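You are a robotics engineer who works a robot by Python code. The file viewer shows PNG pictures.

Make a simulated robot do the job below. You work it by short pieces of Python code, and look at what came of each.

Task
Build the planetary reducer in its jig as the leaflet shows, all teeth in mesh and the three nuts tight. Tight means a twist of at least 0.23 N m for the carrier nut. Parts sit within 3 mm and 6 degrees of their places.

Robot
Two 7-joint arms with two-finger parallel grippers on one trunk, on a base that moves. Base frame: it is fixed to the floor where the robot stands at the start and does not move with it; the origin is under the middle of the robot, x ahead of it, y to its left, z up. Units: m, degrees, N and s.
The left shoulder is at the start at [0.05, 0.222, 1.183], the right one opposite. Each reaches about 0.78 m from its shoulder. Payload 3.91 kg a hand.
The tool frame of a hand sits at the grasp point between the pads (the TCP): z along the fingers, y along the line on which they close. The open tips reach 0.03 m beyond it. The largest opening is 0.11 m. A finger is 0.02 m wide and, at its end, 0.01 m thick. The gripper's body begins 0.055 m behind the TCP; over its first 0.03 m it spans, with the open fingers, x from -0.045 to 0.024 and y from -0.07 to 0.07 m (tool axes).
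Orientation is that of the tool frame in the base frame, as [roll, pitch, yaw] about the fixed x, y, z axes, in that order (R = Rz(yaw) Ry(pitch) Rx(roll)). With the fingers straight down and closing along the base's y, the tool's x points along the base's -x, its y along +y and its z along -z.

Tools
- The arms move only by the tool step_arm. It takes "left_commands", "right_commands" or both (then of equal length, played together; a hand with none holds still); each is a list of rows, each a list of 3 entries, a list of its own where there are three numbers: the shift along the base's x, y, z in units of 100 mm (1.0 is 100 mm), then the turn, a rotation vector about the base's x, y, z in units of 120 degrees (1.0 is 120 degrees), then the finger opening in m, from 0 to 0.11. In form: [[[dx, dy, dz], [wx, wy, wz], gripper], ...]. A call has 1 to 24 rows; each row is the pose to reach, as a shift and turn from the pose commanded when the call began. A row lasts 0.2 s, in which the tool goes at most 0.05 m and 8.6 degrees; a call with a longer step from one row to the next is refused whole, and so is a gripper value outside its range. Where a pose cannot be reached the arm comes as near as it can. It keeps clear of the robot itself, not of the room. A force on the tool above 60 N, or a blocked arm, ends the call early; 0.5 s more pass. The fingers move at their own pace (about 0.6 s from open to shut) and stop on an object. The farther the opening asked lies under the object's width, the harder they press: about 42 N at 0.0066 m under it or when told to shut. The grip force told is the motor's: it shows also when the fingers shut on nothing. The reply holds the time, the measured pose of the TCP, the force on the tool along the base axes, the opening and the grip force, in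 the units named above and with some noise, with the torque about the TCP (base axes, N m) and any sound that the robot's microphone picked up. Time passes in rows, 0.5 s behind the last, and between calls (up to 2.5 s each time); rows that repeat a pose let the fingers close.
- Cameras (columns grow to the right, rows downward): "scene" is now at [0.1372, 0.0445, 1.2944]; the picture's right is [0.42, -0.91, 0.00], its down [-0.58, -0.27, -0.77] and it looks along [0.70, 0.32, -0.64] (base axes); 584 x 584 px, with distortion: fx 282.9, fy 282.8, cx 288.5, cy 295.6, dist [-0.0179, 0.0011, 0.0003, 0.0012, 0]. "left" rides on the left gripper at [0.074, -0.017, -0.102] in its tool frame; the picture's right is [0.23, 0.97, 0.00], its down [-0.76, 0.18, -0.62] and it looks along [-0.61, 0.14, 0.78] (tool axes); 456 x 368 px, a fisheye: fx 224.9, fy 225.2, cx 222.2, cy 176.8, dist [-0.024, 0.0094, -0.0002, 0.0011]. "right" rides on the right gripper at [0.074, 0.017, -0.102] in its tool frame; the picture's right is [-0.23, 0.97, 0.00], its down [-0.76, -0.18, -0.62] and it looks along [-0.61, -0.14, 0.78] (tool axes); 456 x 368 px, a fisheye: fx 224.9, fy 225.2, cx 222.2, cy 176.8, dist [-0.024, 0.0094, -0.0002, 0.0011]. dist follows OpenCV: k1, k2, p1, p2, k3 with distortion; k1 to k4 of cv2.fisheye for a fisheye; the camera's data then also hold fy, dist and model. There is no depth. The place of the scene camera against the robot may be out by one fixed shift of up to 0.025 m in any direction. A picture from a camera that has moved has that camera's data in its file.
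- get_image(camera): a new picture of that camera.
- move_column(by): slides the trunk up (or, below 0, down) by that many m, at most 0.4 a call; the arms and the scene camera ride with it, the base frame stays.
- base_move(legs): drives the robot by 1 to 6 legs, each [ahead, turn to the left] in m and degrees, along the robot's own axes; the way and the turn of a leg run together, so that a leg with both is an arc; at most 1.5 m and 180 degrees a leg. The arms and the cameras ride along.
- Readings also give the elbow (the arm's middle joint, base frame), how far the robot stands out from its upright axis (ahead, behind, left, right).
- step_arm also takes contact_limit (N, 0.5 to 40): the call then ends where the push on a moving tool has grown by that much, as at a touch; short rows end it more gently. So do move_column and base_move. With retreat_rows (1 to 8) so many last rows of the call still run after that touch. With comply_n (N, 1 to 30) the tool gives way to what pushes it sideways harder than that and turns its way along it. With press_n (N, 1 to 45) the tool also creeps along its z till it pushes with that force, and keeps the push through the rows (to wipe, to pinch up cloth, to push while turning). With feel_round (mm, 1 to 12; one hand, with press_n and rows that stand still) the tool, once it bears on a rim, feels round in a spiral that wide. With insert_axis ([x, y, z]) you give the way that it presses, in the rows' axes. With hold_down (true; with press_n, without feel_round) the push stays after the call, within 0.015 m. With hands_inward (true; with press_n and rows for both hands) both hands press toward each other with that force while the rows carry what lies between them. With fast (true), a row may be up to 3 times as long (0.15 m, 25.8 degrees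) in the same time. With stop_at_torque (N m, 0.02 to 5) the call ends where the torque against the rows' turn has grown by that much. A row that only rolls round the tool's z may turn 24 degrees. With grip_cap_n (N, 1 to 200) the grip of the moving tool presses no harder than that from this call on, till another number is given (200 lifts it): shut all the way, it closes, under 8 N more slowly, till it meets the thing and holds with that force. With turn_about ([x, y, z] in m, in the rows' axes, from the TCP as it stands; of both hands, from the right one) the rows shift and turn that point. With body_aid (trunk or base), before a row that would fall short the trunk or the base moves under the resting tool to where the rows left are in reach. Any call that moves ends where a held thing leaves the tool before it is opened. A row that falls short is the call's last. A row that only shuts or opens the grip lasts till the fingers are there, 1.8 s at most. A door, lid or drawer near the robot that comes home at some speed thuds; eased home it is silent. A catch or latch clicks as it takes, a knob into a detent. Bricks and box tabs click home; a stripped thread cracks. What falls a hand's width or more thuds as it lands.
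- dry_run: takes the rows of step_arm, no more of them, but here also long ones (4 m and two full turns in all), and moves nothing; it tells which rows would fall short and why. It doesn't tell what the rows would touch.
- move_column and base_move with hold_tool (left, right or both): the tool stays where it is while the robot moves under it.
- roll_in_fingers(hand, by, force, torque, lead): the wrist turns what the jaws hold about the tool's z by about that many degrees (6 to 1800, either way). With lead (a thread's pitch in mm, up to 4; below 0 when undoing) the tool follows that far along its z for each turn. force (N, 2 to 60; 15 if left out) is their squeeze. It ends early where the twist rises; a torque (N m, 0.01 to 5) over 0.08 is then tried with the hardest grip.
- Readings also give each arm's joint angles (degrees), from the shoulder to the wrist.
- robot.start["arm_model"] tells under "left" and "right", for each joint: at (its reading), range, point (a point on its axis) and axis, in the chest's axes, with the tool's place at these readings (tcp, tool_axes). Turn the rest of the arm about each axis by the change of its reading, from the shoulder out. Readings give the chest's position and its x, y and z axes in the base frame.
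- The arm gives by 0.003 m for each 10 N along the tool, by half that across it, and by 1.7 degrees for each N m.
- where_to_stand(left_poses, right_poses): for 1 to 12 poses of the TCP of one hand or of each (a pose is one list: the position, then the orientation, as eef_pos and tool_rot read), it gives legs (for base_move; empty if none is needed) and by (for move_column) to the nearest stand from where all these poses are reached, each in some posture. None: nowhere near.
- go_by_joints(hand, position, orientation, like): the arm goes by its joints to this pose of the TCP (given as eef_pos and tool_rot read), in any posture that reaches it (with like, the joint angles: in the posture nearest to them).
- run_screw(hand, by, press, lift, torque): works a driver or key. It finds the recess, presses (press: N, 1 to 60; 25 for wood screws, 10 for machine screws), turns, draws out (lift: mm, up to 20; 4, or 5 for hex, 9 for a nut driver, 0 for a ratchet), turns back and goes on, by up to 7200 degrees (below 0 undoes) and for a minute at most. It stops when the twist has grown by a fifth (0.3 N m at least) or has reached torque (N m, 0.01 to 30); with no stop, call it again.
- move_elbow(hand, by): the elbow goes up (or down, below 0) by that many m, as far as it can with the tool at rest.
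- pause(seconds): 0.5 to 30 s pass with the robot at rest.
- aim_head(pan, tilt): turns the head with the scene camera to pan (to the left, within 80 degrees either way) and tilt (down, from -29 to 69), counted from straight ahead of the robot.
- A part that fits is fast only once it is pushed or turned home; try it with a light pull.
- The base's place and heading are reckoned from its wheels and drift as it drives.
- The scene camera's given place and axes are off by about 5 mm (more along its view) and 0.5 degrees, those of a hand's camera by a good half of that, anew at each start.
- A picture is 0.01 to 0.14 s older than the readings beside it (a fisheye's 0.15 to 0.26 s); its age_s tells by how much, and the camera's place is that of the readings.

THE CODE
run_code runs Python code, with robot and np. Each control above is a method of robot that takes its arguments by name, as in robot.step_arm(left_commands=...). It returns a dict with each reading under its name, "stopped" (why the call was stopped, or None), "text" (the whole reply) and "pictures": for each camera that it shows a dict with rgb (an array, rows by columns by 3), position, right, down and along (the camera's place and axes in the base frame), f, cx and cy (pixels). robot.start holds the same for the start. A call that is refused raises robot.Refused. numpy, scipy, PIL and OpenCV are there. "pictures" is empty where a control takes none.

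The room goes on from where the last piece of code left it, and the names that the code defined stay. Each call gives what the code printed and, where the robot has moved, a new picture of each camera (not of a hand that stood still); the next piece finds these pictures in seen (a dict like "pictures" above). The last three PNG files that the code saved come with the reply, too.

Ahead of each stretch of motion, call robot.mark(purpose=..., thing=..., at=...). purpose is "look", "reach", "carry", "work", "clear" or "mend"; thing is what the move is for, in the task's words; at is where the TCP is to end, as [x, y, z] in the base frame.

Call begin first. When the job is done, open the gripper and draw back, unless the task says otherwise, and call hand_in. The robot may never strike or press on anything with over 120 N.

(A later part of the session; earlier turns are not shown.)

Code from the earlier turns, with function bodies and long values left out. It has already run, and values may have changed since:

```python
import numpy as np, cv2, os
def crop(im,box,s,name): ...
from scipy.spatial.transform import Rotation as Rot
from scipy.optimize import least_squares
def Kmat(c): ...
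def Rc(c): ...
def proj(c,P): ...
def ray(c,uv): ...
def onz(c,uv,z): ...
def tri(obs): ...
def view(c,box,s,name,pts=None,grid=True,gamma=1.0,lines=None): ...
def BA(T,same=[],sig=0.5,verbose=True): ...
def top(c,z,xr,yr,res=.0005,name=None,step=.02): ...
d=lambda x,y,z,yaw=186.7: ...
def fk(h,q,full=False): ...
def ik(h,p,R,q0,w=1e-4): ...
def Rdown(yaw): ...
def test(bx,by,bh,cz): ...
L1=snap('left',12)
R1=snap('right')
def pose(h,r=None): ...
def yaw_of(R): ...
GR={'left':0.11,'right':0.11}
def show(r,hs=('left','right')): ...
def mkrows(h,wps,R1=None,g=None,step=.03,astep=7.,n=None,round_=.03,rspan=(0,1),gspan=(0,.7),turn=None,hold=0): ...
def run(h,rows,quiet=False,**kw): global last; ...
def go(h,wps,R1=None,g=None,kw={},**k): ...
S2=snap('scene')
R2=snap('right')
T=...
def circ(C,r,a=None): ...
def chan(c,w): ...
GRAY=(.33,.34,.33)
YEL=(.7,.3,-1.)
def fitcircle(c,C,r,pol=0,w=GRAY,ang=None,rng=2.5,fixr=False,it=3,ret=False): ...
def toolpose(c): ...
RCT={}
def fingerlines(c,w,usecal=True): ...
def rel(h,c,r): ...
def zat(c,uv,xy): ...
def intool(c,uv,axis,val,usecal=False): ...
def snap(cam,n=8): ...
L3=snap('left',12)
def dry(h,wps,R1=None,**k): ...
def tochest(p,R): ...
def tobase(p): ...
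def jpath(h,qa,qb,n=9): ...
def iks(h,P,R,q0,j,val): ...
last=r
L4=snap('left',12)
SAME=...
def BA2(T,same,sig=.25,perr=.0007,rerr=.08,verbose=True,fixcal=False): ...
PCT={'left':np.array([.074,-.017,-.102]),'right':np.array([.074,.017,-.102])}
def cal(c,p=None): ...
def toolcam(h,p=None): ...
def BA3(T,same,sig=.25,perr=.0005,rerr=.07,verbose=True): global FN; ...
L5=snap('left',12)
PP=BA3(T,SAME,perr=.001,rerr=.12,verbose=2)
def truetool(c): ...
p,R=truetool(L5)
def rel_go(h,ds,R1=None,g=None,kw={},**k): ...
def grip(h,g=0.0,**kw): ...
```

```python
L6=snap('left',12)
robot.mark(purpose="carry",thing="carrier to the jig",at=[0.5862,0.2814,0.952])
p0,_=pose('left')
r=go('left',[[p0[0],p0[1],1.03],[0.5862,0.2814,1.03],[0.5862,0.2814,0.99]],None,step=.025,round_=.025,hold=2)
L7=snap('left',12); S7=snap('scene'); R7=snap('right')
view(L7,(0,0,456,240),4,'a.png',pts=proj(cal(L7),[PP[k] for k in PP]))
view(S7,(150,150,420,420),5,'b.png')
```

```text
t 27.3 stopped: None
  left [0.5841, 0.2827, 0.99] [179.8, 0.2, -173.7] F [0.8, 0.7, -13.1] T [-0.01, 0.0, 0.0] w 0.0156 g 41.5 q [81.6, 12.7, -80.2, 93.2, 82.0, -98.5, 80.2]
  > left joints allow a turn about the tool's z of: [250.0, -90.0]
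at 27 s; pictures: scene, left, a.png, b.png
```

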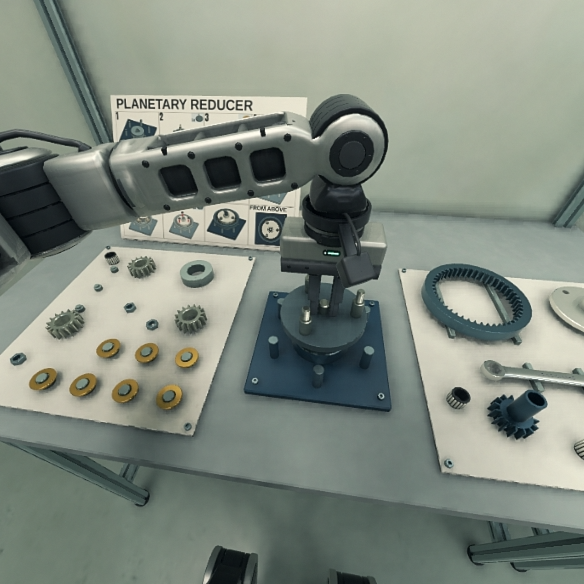

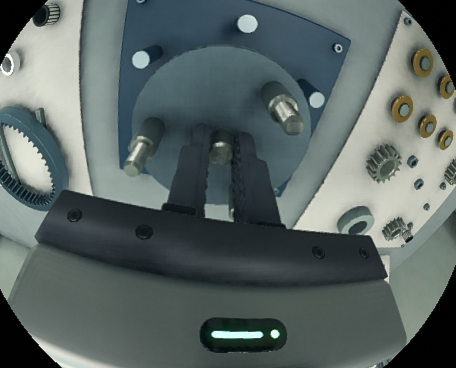

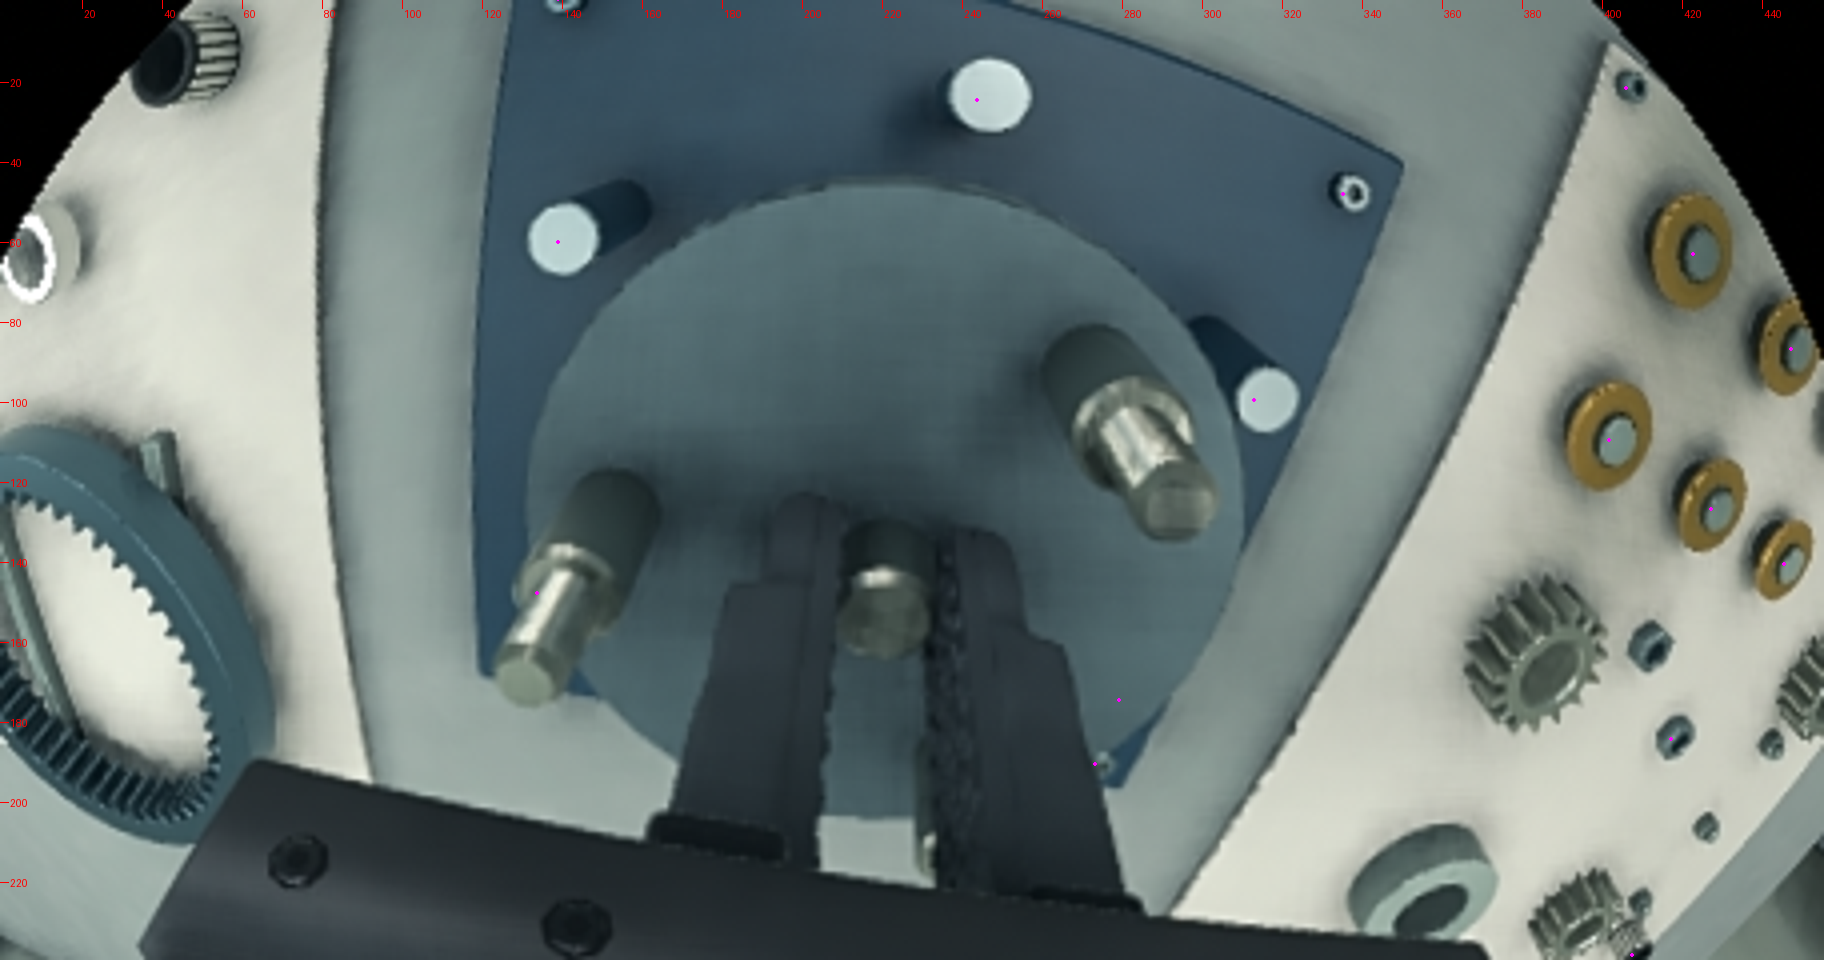

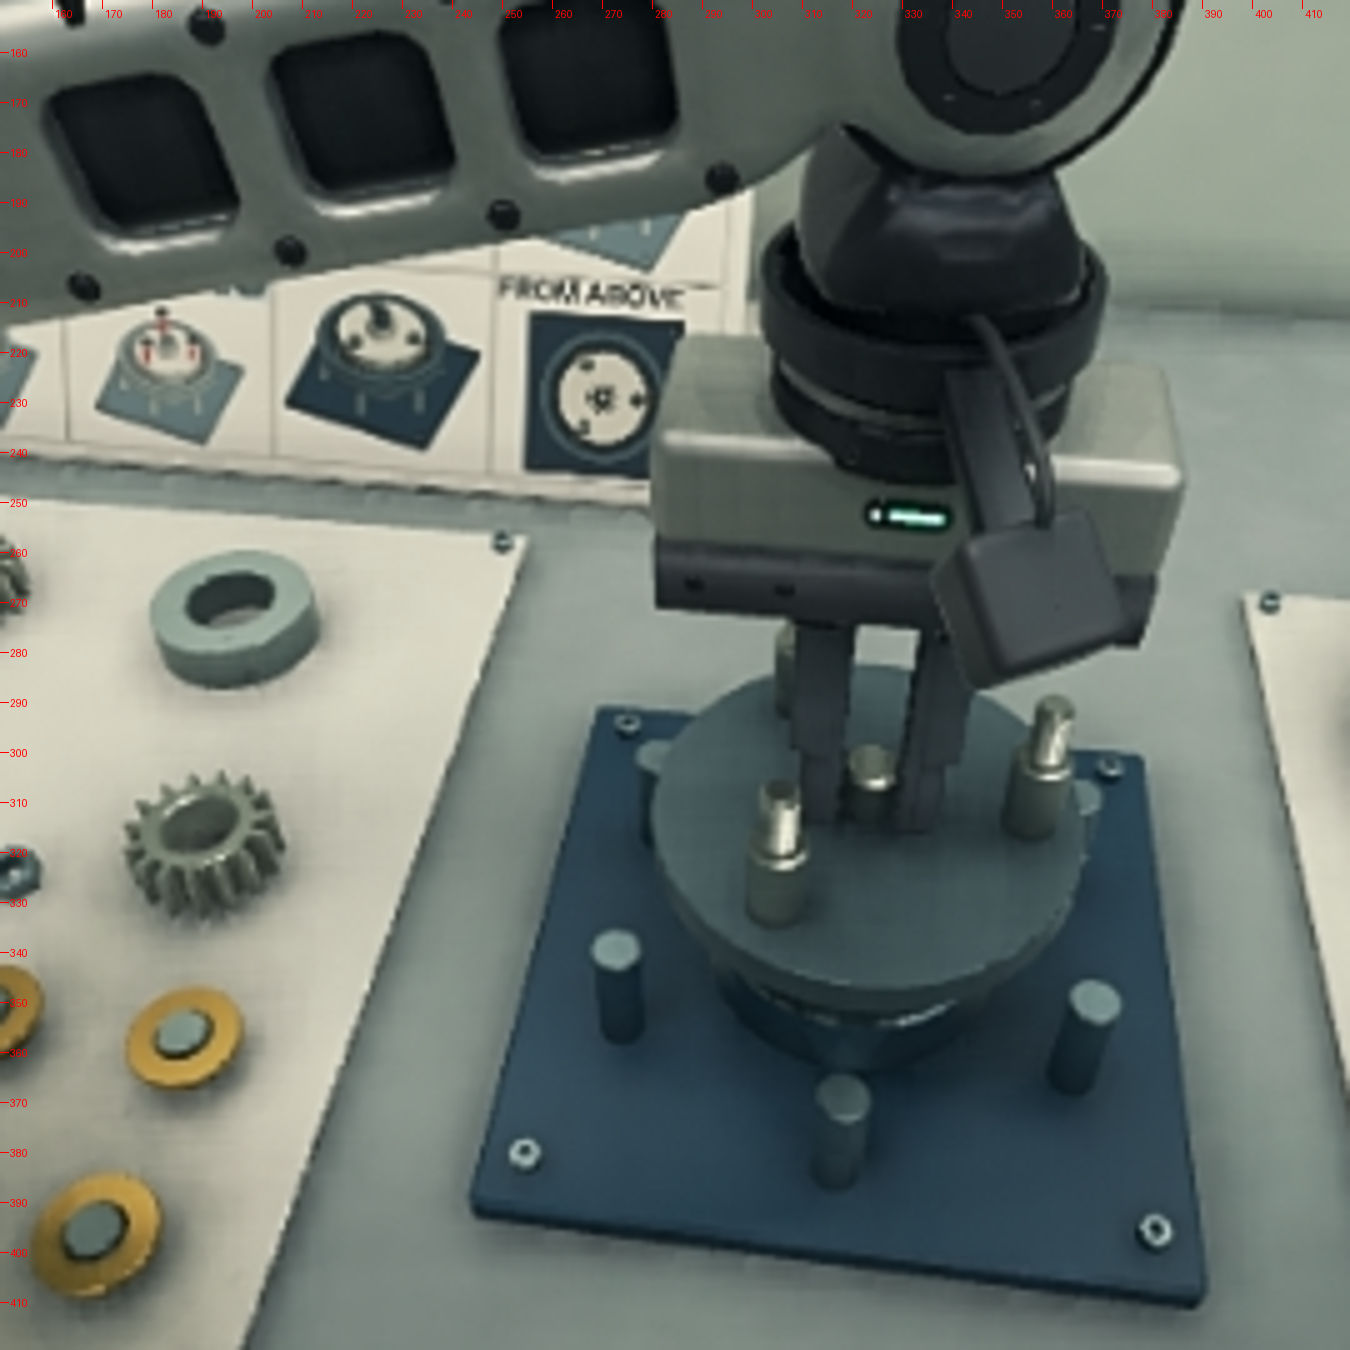

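```python
for k,uv in {'JNL':(338.3,47.5),'LmNR':(409,21.3),'w1':(424.8,62.5),'w5':(404,109.8),'w6':(429,126.5),'w7':(447.3,140.3),'w2':(449.3,86.5)}.items(): T[k].append((L7,uv))
for k,uv in {'pF':(247,23),'pFL':(316,99.3),'pFR':(140.3,59.3)}.items():
    C,rr,res=fitcircle(L7,onz(cal(L7),uv,PP[k][2])[0],.007,pol=1,rng=2); u=proj(cal(L7),C)[0]; print(k,u,rr,res); T[k].append((L7,tuple(u)))
PP=BA3(T,SAME,perr=.0012,rerr=.12,verbose=2)
HEX={'pF':180,'pFL':120,'pFR':240,'pBL':60,'pBR':300,'pB':0}
def jigfit(PP):
    ks=[k for k in HEX if k in PP]
    f=lambda x:np.concatenate([PP[k][:2]-x[:2]-x[2]*np.array([np.cos(np.radians(HEX[k]+x[3])),np.sin(np.radians(HEX[k]+x[3]))]) for k in ks])
    s=least_squares(f,[.586,.281,.077,6.3]); print('jig',s.x,np.round(f(s.x)*1000,2)); return s.x
JG=jigfit(PP)
view(L7,(110,30,330,200),7,'a.png',gamma=.8)
view(R7,(300,40,456,200),7,'b.png',gamma=.8)
```

```text
pF [247.1003  23.3064] 0.006627804130262622 0.09349080203223671
pFL [316.4292  99.5916] 0.006684389411500196 0.10636884013062828
pFR [140.2348  59.3371] 0.006676679876069161 0.10167439275214828
cost 70.91441609956732 FN [ 0.0486 -0.3397  0.5292 -0.4562]
scene [  4.0215 -15.8066 -25.5531] [-0.1008 -0.5495  0.1028]
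left [ 0.628  -0.4829  4.7601] [-0.4838  0.0438  0.1976]
right [-0.4122  1.3086  2.5138] [ 0.0119 -0.2081 -0.0152]
left [[0.1, 0.1], [0.3, -0.0], [-0.4, 0.1], [0.3, 0.0], [0.3, -0.0], [0.0, 0.4], [-0.4, -0.5]]
right [[-0.3, -0.0], [-0.1, 0.0], [-0.1, -0.1], [0.2, 0.1]]
scene [0.3092 0.2785 1.2848] [ 0.  -0.1 -0.1] [-0.01 -0.03  0.01]
right [0.4242 0.3546 1.2609] [0.3 1.  0.9] [ 0.02 -0.02 -0.11]
left [0.3325 0.6432 1.2552] [ 0.4 -0.4 -0. ] [-0.01  0.05  0.02]
right [0.4048 0.0097 1.2027] [0.1 0.6 0.3] [-0.01  0.03  0.13]
left [0.5136 0.2574 1.0933] [ 1.1 -1.1 -1.4] [-0.04 -0.04  0.09]
left [0.6087 0.5198 1.1215] [-1.2 -0.3 -2.2] [-0.   -0.06 -0.08]
left [0.4486 0.675  1.1728] [-1.2  1.7  0.1] [-0.07 -0.1  -0.02]
left [0.6106 0.5199 1.0775] [ 0.4 -1.2  2.3] [0.09 0.1  0.02]
pF [0.5093 0.2737 0.929 ] [(-0.0, -0.1), (-0.1, 0.0), (-0.1, -0.2), (0.2, -0.1), (-0.0, 0.1)]
pFL [0.5405 0.3444 0.9291] [(-0.1, -0.1), (0.0, 0.1), (0.1, -0.1), (-0.0, -0.1)]
pFR [0.5547 0.2111 0.9291] [(0.1, -0.1), (0.2, -0.2), (-0.2, 0.0), (0.1, -0.0)]
pBL [0.6169 0.3526 0.9291] [(-0.0, -0.0), (0.1, -0.0), (0.1, -0.2), (-0.1, 0.1)]
pBR [0.6313 0.2193 0.9291] [(0.1, -0.2), (0.1, -0.2)]
sunT [0.5197 0.0242 0.9456] [(-0.2, -0.1), (-0.1, -0.2), (-0.3, 0.2)]
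RmNL [0.4472 0.1064 0.8884] [(-0.1, 0.2), (0.1, 0.1), (-0.3, 0.2)]
LmNR [0.4133 0.4243 0.8885] [(-0.2, -0.0), (-0.0, 0.4), (0.1, -0.1), (-0.2, -0.2)]
LmFL [0.7275 0.7922 0.8884] [(-0.1, 0.1), (-0.0, -0.2), (-0.2, 0.3), (-0.1, 0.2), (0.3, -0.3)]
w1 [0.4402 0.4628 0.8991] [(-0.0, -0.1), (-0.2, -0.2), (-0.2, -0.1), (0.1, 0.2)]
w2 [0.4334 0.5266 0.8992] [(0.0, 0.1), (0.1, -0.0), (-0.1, -0.1), (-0.0, 0.1)]
w3 [0.4266 0.5901 0.8991] [(-0.3, -0.1), (-0.2, -0.0), (-0.2, 0.1)]
w4 [0.4196 0.6543 0.8992] [(0.1, 0.1), (-0.0, 0.1), (0.2, -0.1)]
w5 [0.5022 0.4694 0.8993] [(0.1, -0.1), (-0.1, -0.1), (0.1, 0.2), (0.3, -0.0), (-0.0, -0.2)]
w6 [0.4952 0.5332 0.8991] [(0.2, 0.0), (-0.0, -0.1), (-0.1, 0.0), (0.1, -0.1), (0.2, 0.2)]
w7 [0.4883 0.5969 0.8993] [(-0.0, 0.2), (-0.1, 0.0), (-0.1, 0.1), (0.1, 0.0), (-0.1, 0.0)]
JFL [0.6626 0.3771 0.8954] [(0.1, -0.2), (0.3, -0.0), (-0.2, 0.3), (-0.1, -0.2)]
JNL [0.4908 0.3585 0.8955] [(0.1, 0.3), (0.1, 0.2), (0.1, 0.0), (-0.0, 0.0)]
JNR [0.5093 0.1869 0.8955] [(0.2, 0.1), (0.2, -0.2), (0.0, 0.2)]
LmFR [0.7632 0.4607 0.8885] [(0.1, -0.0), (-0.2, 0.4), (0.1, 0.1), (0.2, -0.6)]
sA [0.6424 0.5625 0.9612] [(-0.1, 0.1), (-0.1, -0.1), (0.0, 0.1)]
sB [0.7207 0.5709 0.9612] [(0.2, 0.3), (0.2, -0.3), (-0.1, 0.4)]
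sC [0.6889 0.4992 0.9612] [(-0.1, 0.6), (-0.1, 0.2), (-0.5, 0.5), (0.1, -0.1)]
s0 [0.6831 0.5439 0.9341] [(-0.1, -0.2), (-0.0, -0.3), (0.1, -0.5), (-0.1, 0.3)]
N2 [0.5754 0.6235 0.8914] [(-0.0, -0.1), (0.3, 0.1), (0.0, 0.0), (0.2, 0.3), (-0.4, -0.3)]
B3 [0.6866 0.7458 0.9042] [(0.1, -0.6), (-0.1, -0.3), (-0.0, -0.5), (0.2, 0.1), (0.0, 0.2)]
jig [0.5859 0.2819 0.0772 6.1053] [ 0.17  0.03  0.13  0.09  0.05 -0.11 -0.24  0.15 -0.12 -0.16]
at 27 s; pictures: a.png, b.png
```

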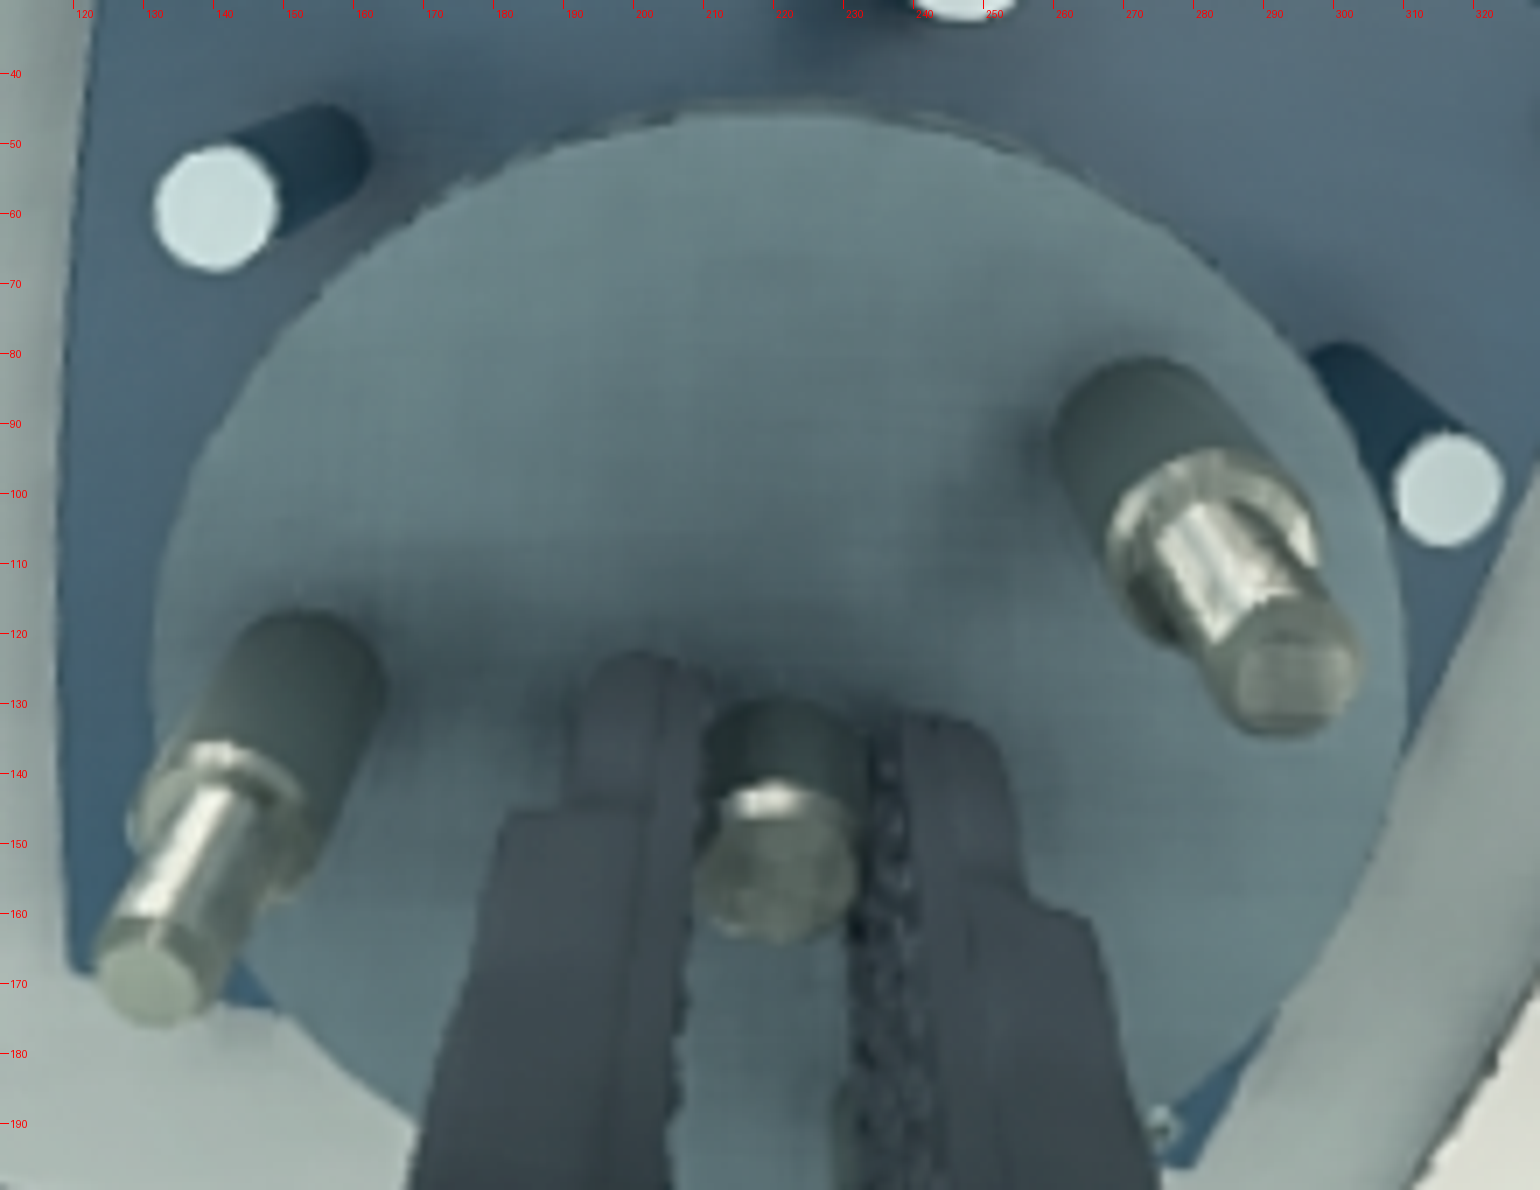

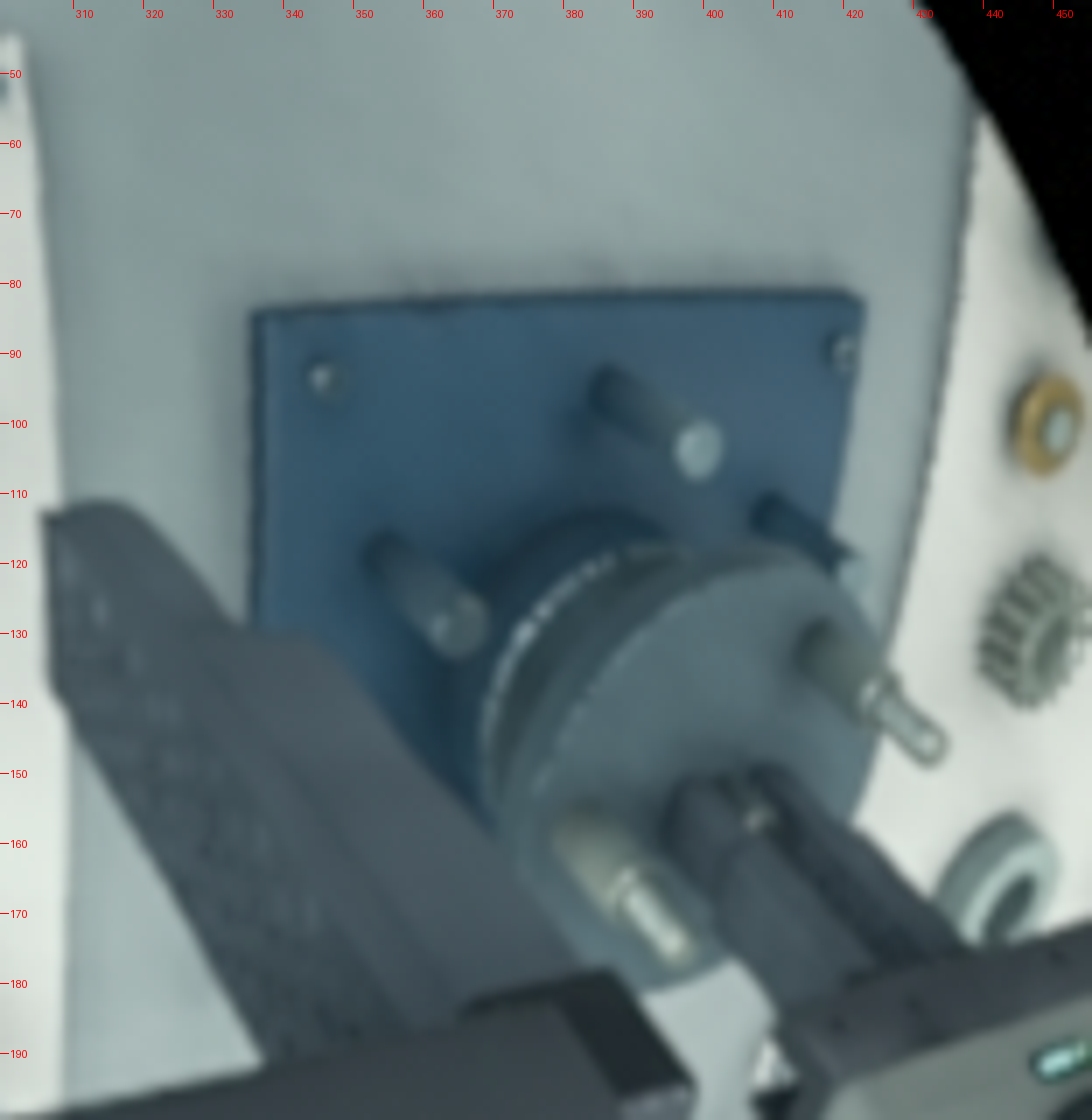

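```python
def relocal(c,obs,perr=.002,rerr=.15,sig=.25):
    def f(e):
        d=dict(c); d['err']=e; return np.r_[e[:3]/perr,e[3:]/np.radians(rerr),((proj(cal(d),[o[0] for o in obs])-[o[1] for o in obs])/sig).ravel()]
    s=least_squares(f,np.zeros(6),x_scale=.001,loss='soft_l1',f_scale=2); c['err']=s.x
    return np.round(s.x[:3]*1000,1),np.round(np.degrees(s.x[3:]),2),np.round(np.abs(s.fun[6:]).max()*sig,2)
def autopost(c,ks,**k):
    obs=[]
    for it,rng in enumerate((5,2)):
        obs=[]
        for key in ks:
            C,rr,res=fitcircle(c,PP[key],.0067,pol=1,rng=rng,fixr=(it==0))
            if res<.25 and abs(rr-.0067)<.0008: obs.append((PP[key],proj(cal(c),C)[0]))
        o=relocal(c,obs,**k)
    return len(obs),o
print(autopost(S7,['pFL','pFR','pF'],perr=.0007,rerr=.05))
cA=tri([(cal(L7),(294.2,126.5)),(cal(S7),(305.7,307.9)),(cal(R7),(432,146))]);cC=tri([(cal(L7),(130.6,169.9)),(cal(S7),(360.5,290.9)),(cal(R7),(396,174.5))]);c0=tri([(cal(L7),(220.4,155.2)),(cal(S7),(323.7,301.7))])
print(cA,cC,c0,sep='\n')
p,R=truetool(L7); print('tool',p,Rot.from_matrix(R).as_euler('xyz',degrees=True))
for z in (1.000,1.002,1.004):
    a,c_=onz(cal(L7),[(294.2,126.5),(130.6,169.9)],z); s0=onz(cal(L7),(220.4,155.2),z-.0271)[0]
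    d=a-c_; mid=(a+c_)/2; nrm=np.array([d[1],-d[0],0])/np.linalg.norm(d); 
    print(z,'AC',np.linalg.norm(d),np.linalg.norm(d)/3**.5,'ang',np.degrees(np.arctan2(d[1],d[0]))-120,'centre',mid+nrm*np.linalg.norm(d)/(2*3**.5),s0,
      fitcircle(L7,[.585,.282,z-.044],.060,pol=1,rng=3,ang=np.r_[75:130:3,230:290:3,30:45:3,315:330:3]))
```

```text
(3, (array([0.2, 0. , 0. ]), array([0., 0., 0.]), np.float64(0.19)))
(array([0.5432, 0.3002, 1.0024]), [array([-0.4, -1.8]), array([-0.4,  1. ]), array([0.2, 1.3])])
(array([0.5886, 0.2368, 1.0034]), [array([ 1., -2.]), array([0.2, 0.5]), array([0.2, 1.2])])
(array([0.5857, 0.2819, 0.9759]), [array([0.3, 0.3]), array([0.1, 0.1])])
tool [0.5853 0.2815 0.9887] [ 179.7725    0.2334 -173.7947]
1.0 AC 0.08223121868139896 0.04747621624149668 ang 6.01158834394451 centre [0.5881 0.2827 1.    ] [0.5874 0.2823 0.9729] (array([0.5864, 0.2822, 0.956 ]), np.float64(0.06188311607245644), np.float64(0.23978505630639627))
1.002 AC 0.08032600662894279 0.04637624155014779 ang 6.011588343944538 centre [0.5864 0.2822 1.002 ] [0.5862 0.2819 0.9749] (array([0.5853, 0.2818, 0.958 ]), np.float64(0.0609433007325668), np.float64(0.21107145775529715))
1.004 AC 0.07842079457648655 0.04527626685879886 ang 6.011588343944496 centre [0.5848 0.2816 1.004 ] [0.5849 0.2815 0.9769] (array([0.5842, 0.2814, 0.96  ]), np.float64(0.05997638816881547), np.float64(0.21508208730482412))
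at 27 s; pictures: none, as the robot has not moved
```

```python
for z in (.913,.915): print([fitcircle(c,[.586,.282,z],.0445,pol=1,rng=4) for c in (S2,R1)])
def line(h,d,n,g=None,dl=None,hold=0,dyaw=0):
    """straight rows; sideways part dl is done within the first two rows"""
    rows=[]; g=GR[h] if g is None else g; dl=np.zeros(3) if dl is None else np.array(dl,float)
    for k in range(1,n+1):
        u=min(1,k/min(2,n)); rows.append([((np.array(d)*k/n+dl*u)*10).tolist(),[0,0,dyaw*u/120],g])
    return rows+[rows[-1]]*hold
r=run('left',line('left',[0,0,-.046],12,dl=[.0008,.0003,0],dyaw=.1),contact_limit=11)
```

```text
[(array([0.5862, 0.2818, 0.913 ]), np.float64(0.04467007103998163), np.float64(0.14362535784038633)), (array([0.5863, 0.2815, 0.913 ]), np.float64(0.04506101226146175), np.float64(0.10004991703714179))]
[(array([0.5846, 0.2816, 0.915 ]), np.float64(0.04440616149150577), np.float64(0.1495428205021938)), (array([0.5854, 0.2819, 0.915 ]), np.float64(0.04479882446061127), np.float64(0.1448849238407341))]
t 30.0 stopped: stopped in row 11 (left hand): the force on the tool changed by as much as was asked; the commanded pose now lies on the row's line, as far along as the tool got
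  left [0.5867, 0.2833, 0.9586] [179.9, 0.2, -173.7] F [0.1, 0.7, -10.6] T [-0.05, 0.0, 0.02] w 0.0156 g 42.3 q [78.3, 12.8, -82.2, 92.4, 78.7, -95.7, 79.2]
  > left joints allow a turn about the tool's z of: [250.0, -100.0]
  > stopped in row 11 (left hand): the force on the tool changed by as much as was asked; the commanded pose now lies on the row's line, as far along as the tool got
at 30 s; pictures: scene, left
```

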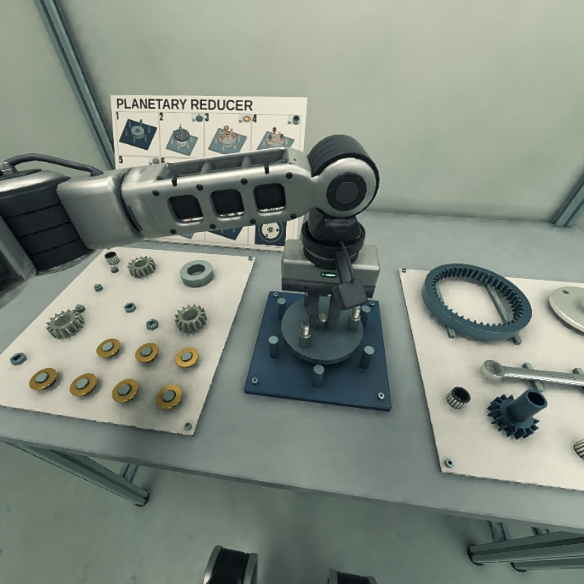

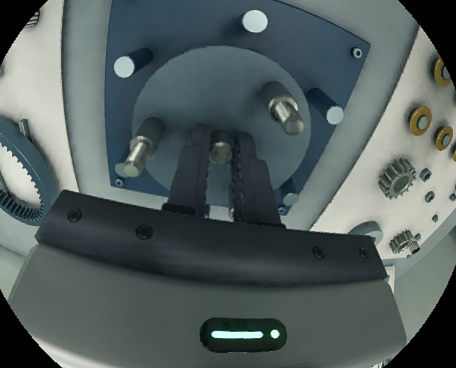

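```python
L8=snap('left',12); S8=snap('scene')
print(autopost(L8,['pFL','pFR','pF']),autopost(S8,['pFL','pFR','pF'],perr=.0007,rerr=.05))
print('tool',truetool(L8)[0])
for z in (.899,.902,.905): print('nest',z,fitcircle(S7,[.683,.544,z],.032,pol=-1,rng=4,ang=np.r_[-60:130:4]),fitcircle(S7,[.683,.544,z],.017,pol=-1,rng=3,ang=np.r_[-60:130:4]))
for z in (.926,.928): print(z,fitcircle(L8,[.586,.282,z],.060,pol=1,rng=3,ang=np.r_[75:130:3,230:290:3,30:45:3,315:330:3]))
ls=[proj(cal(S8),circ([JG[0],JG[1],z],.06)) for z in (.928,.9135)]
view(S8,(255,280,395,400),9,'a.png',gamma=.7,lines=ls)
view(S8,(255,280,395,400),9,'b.png',gamma=.6)
```

```text
(3, (array([ 0.1, -1.5, -2.1]), array([ 0.  , -0.05,  0.06]), np.float64(0.14))) (3, (array([0. , 0.1, 0.1]), array([ 0., -0.,  0.]), np.float64(0.13)))
tool [0.5868 0.2817 0.9565]
nest 0.899 (array([0.689 , 0.5485, 0.899 ]), np.float64(0.031465503927281625), np.float64(0.05619077112474967)) (array([0.6887, 0.5481, 0.899 ]), np.float64(0.017625037919394827), np.float64(0.10020603637477235))
nest 0.902 (array([0.6859, 0.5461, 0.902 ]), np.float64(0.03121984714053793), np.float64(0.05153193561012673)) (array([0.6855, 0.5457, 0.902 ]), np.float64(0.01751226822067628), np.float64(0.1231924098997189))
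nest 0.905 (array([0.6828, 0.5437, 0.905 ]), np.float64(0.030962818076823995), np.float64(0.06584582867077685)) (array([0.6824, 0.5433, 0.905 ]), np.float64(0.017330086647737365), np.float64(0.10032514674452286))
0.926 (array([0.5869, 0.282 , 0.926 ]), np.float64(0.0607497998126595), np.float64(0.12127661727945484))
0.928 (array([0.5858, 0.2816, 0.928 ]), np.float64(0.059794103692770974), np.float64(0.13843021648424952))
at 30 s; pictures: a.png, b.png
```

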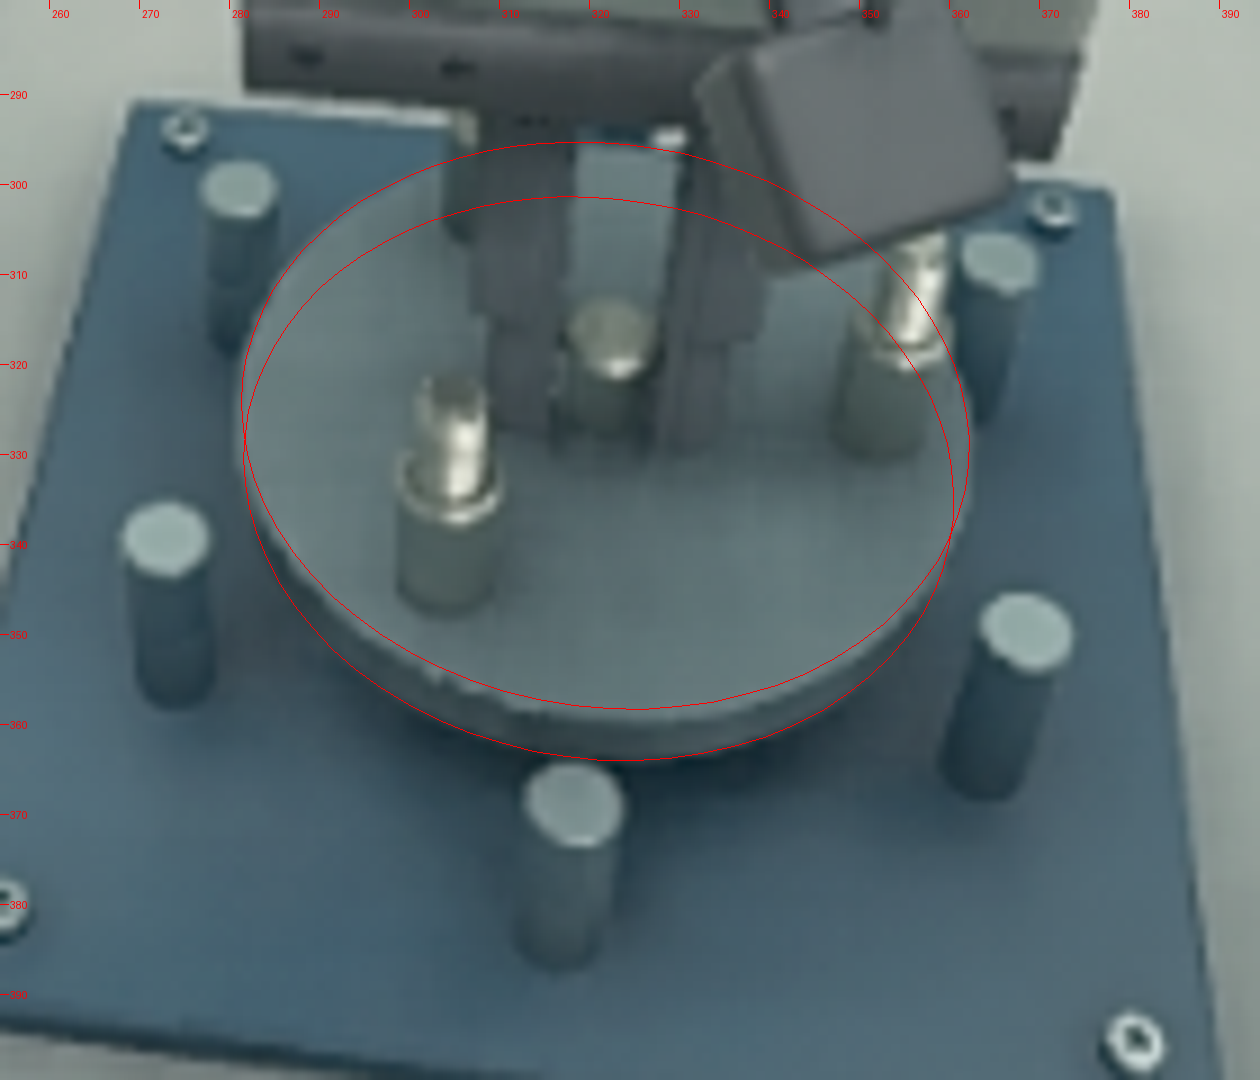

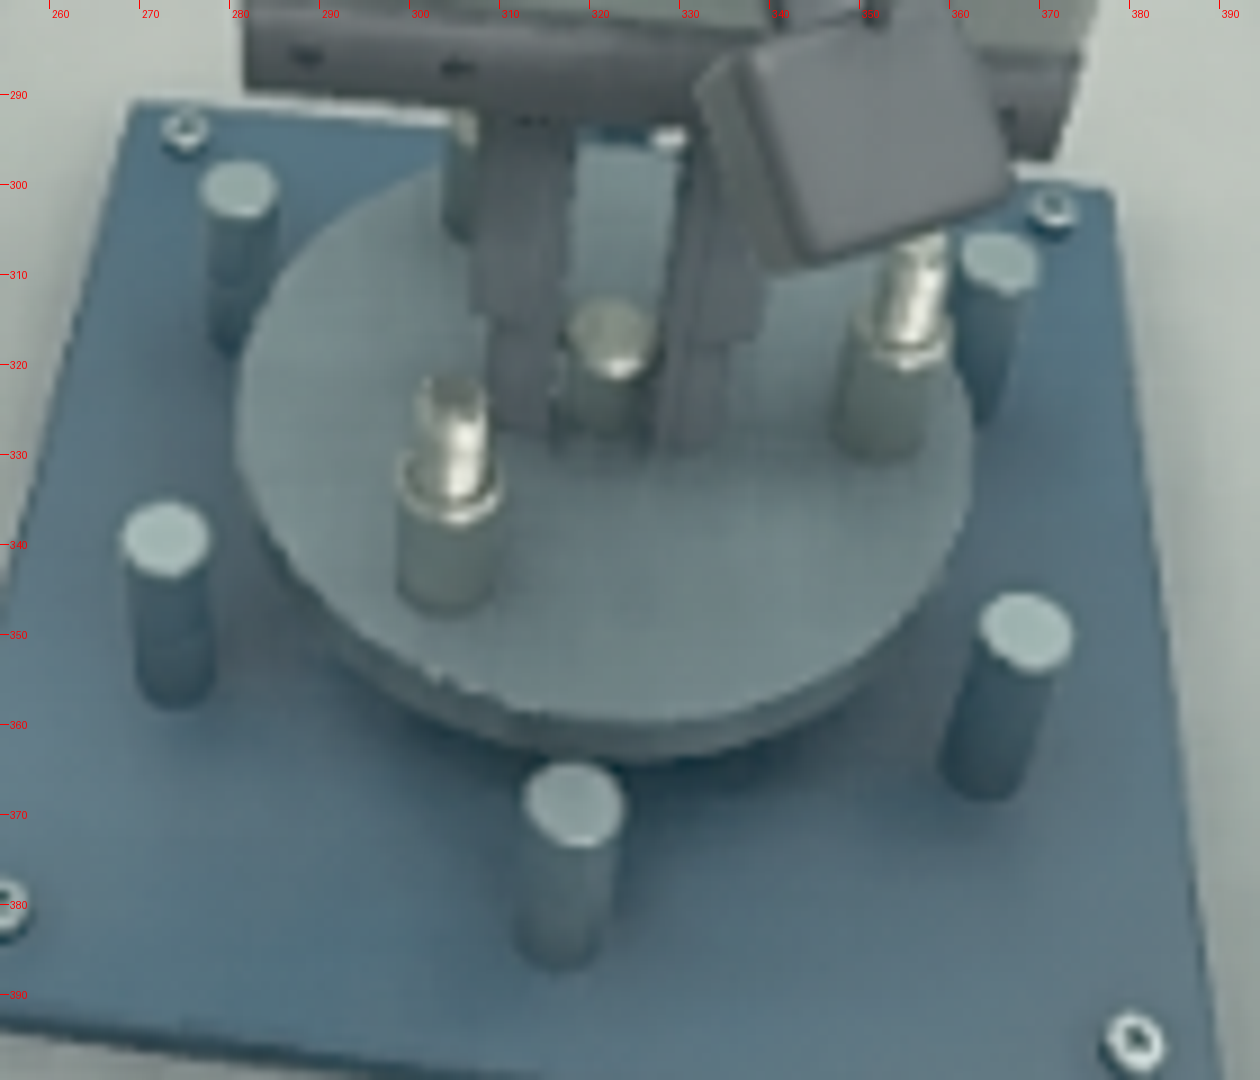

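```python
robot.mark(purpose="work",thing="press the carrier home in the jig",at=[0.5867,0.2833,0.958])
r=run('left',line('left',[0,0,-.0048],3,hold=2))
W={}
for k in ['w%d'%i for i in range(1,8)]:
    obs=[];rs=[]
    for c in (S2,L1,R1,L4,L7):
        if not any(c is o[0] for o in T[k]): continue
        C,rr,res=fitcircle(c,PP[k]-[0,0,.003],.017,pol=1,w=YEL,rng=3); obs.append((cal(c),proj(cal(c),C)[0])); rs.append(round(rr*1000,1))
    W[k],e=tri(obs); print(k,W[k],np.round((W[k]-PP[k])*1000,1),rs,np.abs(e).max())
view(L7,(380,40,456,160),10,'a.png')
```

```text
t 31.1 stopped: None
  left [0.5866, 0.2833, 0.9586] [179.9, 0.2, -173.7] F [0.3, 3.7, -0.3] T [-0.04, 0.07, -0.01] w 0.0156 g 41.7 q [78.2, 12.7, -82.2, 92.3, 78.6, -95.7, 79.2]
  > left joints allow a turn about the tool's z of: [250.0, -100.0]
w1 [0.4405 0.4629 0.8964] [ 0.3  0.2 -2.7] [np.float64(16.8), np.float64(16.7), np.float64(16.7), np.float64(17.4)] 0.2
w2 [0.4338 0.5267 0.8956] [ 0.5  0.1 -3.6] [np.float64(16.9), np.float64(16.7), np.float64(16.6), np.float64(16.2)] 0.6
w3 [0.4267 0.5902 0.8963] [ 0.1  0.1 -2.9] [np.float64(17.2), np.float64(16.8), np.float64(16.6)] 0.2
w4 [0.4198 0.6543 0.8956] [ 0.2 -0.  -3.6] [np.float64(17.3), np.float64(16.8), np.float64(16.8)] 0.3
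w5 [0.5023 0.4694 0.8966] [ 0.1 -0.1 -2.7] [np.float64(16.9), np.float64(16.8), np.float64(16.7), np.float64(16.9), np.float64(17.4)] 0.3
w6 [0.4954 0.533  0.8966] [ 0.2 -0.2 -2.5] [np.float64(17.0), np.float64(16.8), np.float64(16.6), np.float64(16.9), np.float64(17.4)] 0.3
w7 [0.4887 0.5968 0.8961] [ 0.3 -0.  -3.2] [np.float64(17.0), np.float64(16.8), np.float64(16.7), np.float64(16.8), np.float64(17.1)] 0.4
at 31 s; pictures: scene, a.png
```

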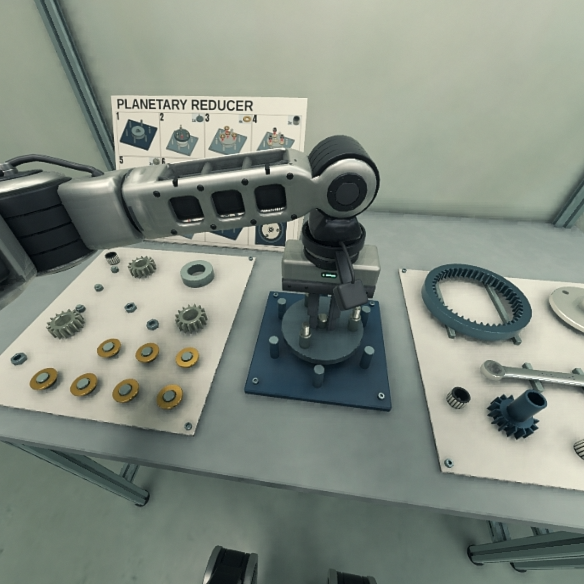

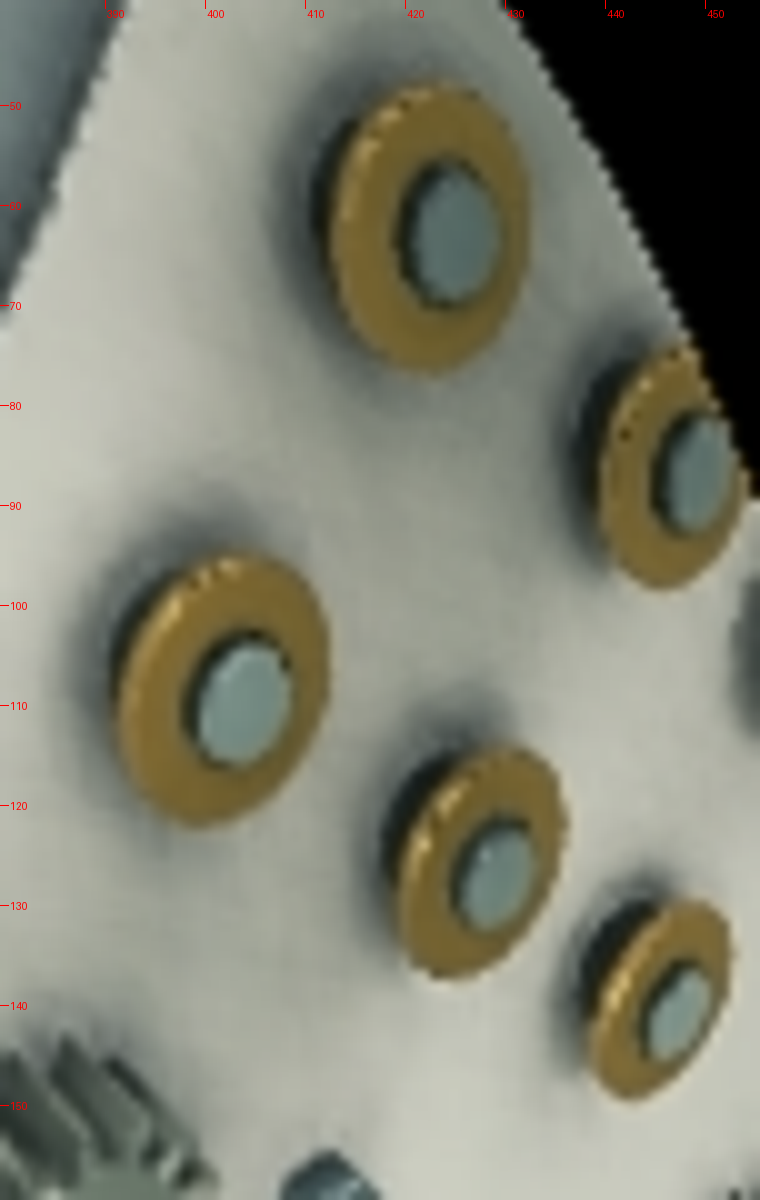

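```python
def handmask(c):
    h=c['name']; m=np.zeros(c['rgb'].shape[:2],np.uint8)
    if h=='scene': return m
    tc=toolcam(h); w=c['read'][h+'_width']; t=np.linspace(0,1,8)[:,None]
    for s in (-1,1):
        for (z0,z1,th) in ((.03,.004,.0105),(.006,-.06,.016)):
            Q=np.array([[x,s*(w/2+y),z] for x in(-.0105,.0105) for y in(0,th) for z in np.linspace(z0,z1,6)])
            cv2.fillConvexPoly(m,cv2.convexHull(np.round(proj(tc,Q)).astype(np.int32)),1)
    poly=np.array([(0,240),(30,218),(58,186),(150,197),(230,214),(372,232),(456,300),(456,368),(0,368)])
    if h=='right': poly=np.c_[444-poly[:,0],poly[:,1]]; poly[0,0]=456; poly[-1,0]=456
    cv2.fillPoly(m,[poly.astype(np.int32)],1)
    yy,xx=np.mgrid[:368,:456]; m[np.hypot(xx-222.2,yy-176.8)>241]=1; m[:2]=1; m[:,:2]=1; m[:,-2:]=1
    return cv2.dilate(m,np.ones((5,5),np.uint8))
def visang(c,C,r,step=5,extra=None):
    if 'mask' not in c: c['mask']=handmask(c)
    a=np.arange(0,360,step,dtype=float); u=np.round(proj(cal(c),circ(C,r,a))).astype(int); H,Wd=c['mask'].shape
    ok=(u[:,0]>1)&(u[:,0]<Wd-2)&(u[:,1]>1)&(u[:,1]<H-2); ok[ok]=c['mask'][u[ok,1],u[ok,0]]==0
    return a[ok]
LM={k:(PP[k].copy(),.0067,GRAY,1) for k in ('pF','pFL','pFR','pBL','pBR')}
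for k in W: LM[k]=(np.r_[W[k][:2],.8962],.0169,YEL,1)
def locate(c,keys=None,perr=.002,rerr=.15,quiet=False):
    keys=list(LM) if keys is None else keys
    for it,rng in enumerate((5,2.5)):
        obs=[];used=[]
        for k in keys:
            C0,r0,w,pol=LM[k]; a=visang(c,C0,r0)
            if len(a)<50: continue
            try: C,rr,res=fitcircle(c,C0,r0,pol=pol,w=w,ang=a,rng=rng,fixr=(it==0))
            except Exception: continue
            if res<.25 and abs(rr-r0)<.0008 and np.linalg.norm(C-C0)<(.006,.002)[it]: obs.append((C0,proj(cal(c),C)[0])); used.append(k)
        if not obs: print('no landmarks'); return
        o=relocal(c,obs,perr,rerr,sig=.2)
    if not quiet: print('located',c['name'],used,o)
    if c['name']!='scene':
        p,R=truetool(c)
        if not quiet: print(' true tool',p,np.round(Rot.from_matrix(R).as_euler('xyz',degrees=True),2))
        return p,R
YJ=6.1
robot.mark(purpose="clear",thing="carrier",at=[0.5866,0.2833,1.02])
r=grip('left',0.028,quiet=True)
robot.mark(purpose="reach",thing="washer 1",at=[W['w5'][0],W['w5'][1],.924])
p0,_=pose('left'); w=W['w5']
r=go('left',[[p0[0],p0[1],1.035],[w[0],w[1],1.02],[w[0],w[1],.948]],Rdown(YJ),g=.044,gspan=(.35,1),step=.03,round_=.025)
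L9=snap('left',12); S9=snap('scene'); p,R=locate(L9); print(R.T@(LM['w5'][0]-p))
view(L9,(0,0,456,240),4,'a.png',lines=[proj(cal(L9),circ(v[0],v[1])) for v in LM.values()])
```

```text
t 35.9 stopped: None
  left [0.5026, 0.4697, 0.9419] [179.9, 0.0, -173.7] F [-0.1, 0.0, -0.3] T [-0.01, -0.05, 0.03] w 0.0433 g 0.2 q [72.0, 53.5, -80.2, 124.7, 78.6, -92.2, 70.9]
  > left joints allow a turn about the tool's z of: [240.0, -100.0]
located left ['pFL', 'w1', 'w2', 'w5', 'w6'] (array([ 0.4, -0.6, -1.1]), array([ 0.08, -0.11, -0.03]), np.float64(0.26))
 true tool [0.5029 0.4689 0.9407] [-179.98   -0.05 -173.74]
[0.0005 0.0006 0.0445]
at 36 s; pictures: scene, left, a.png
```

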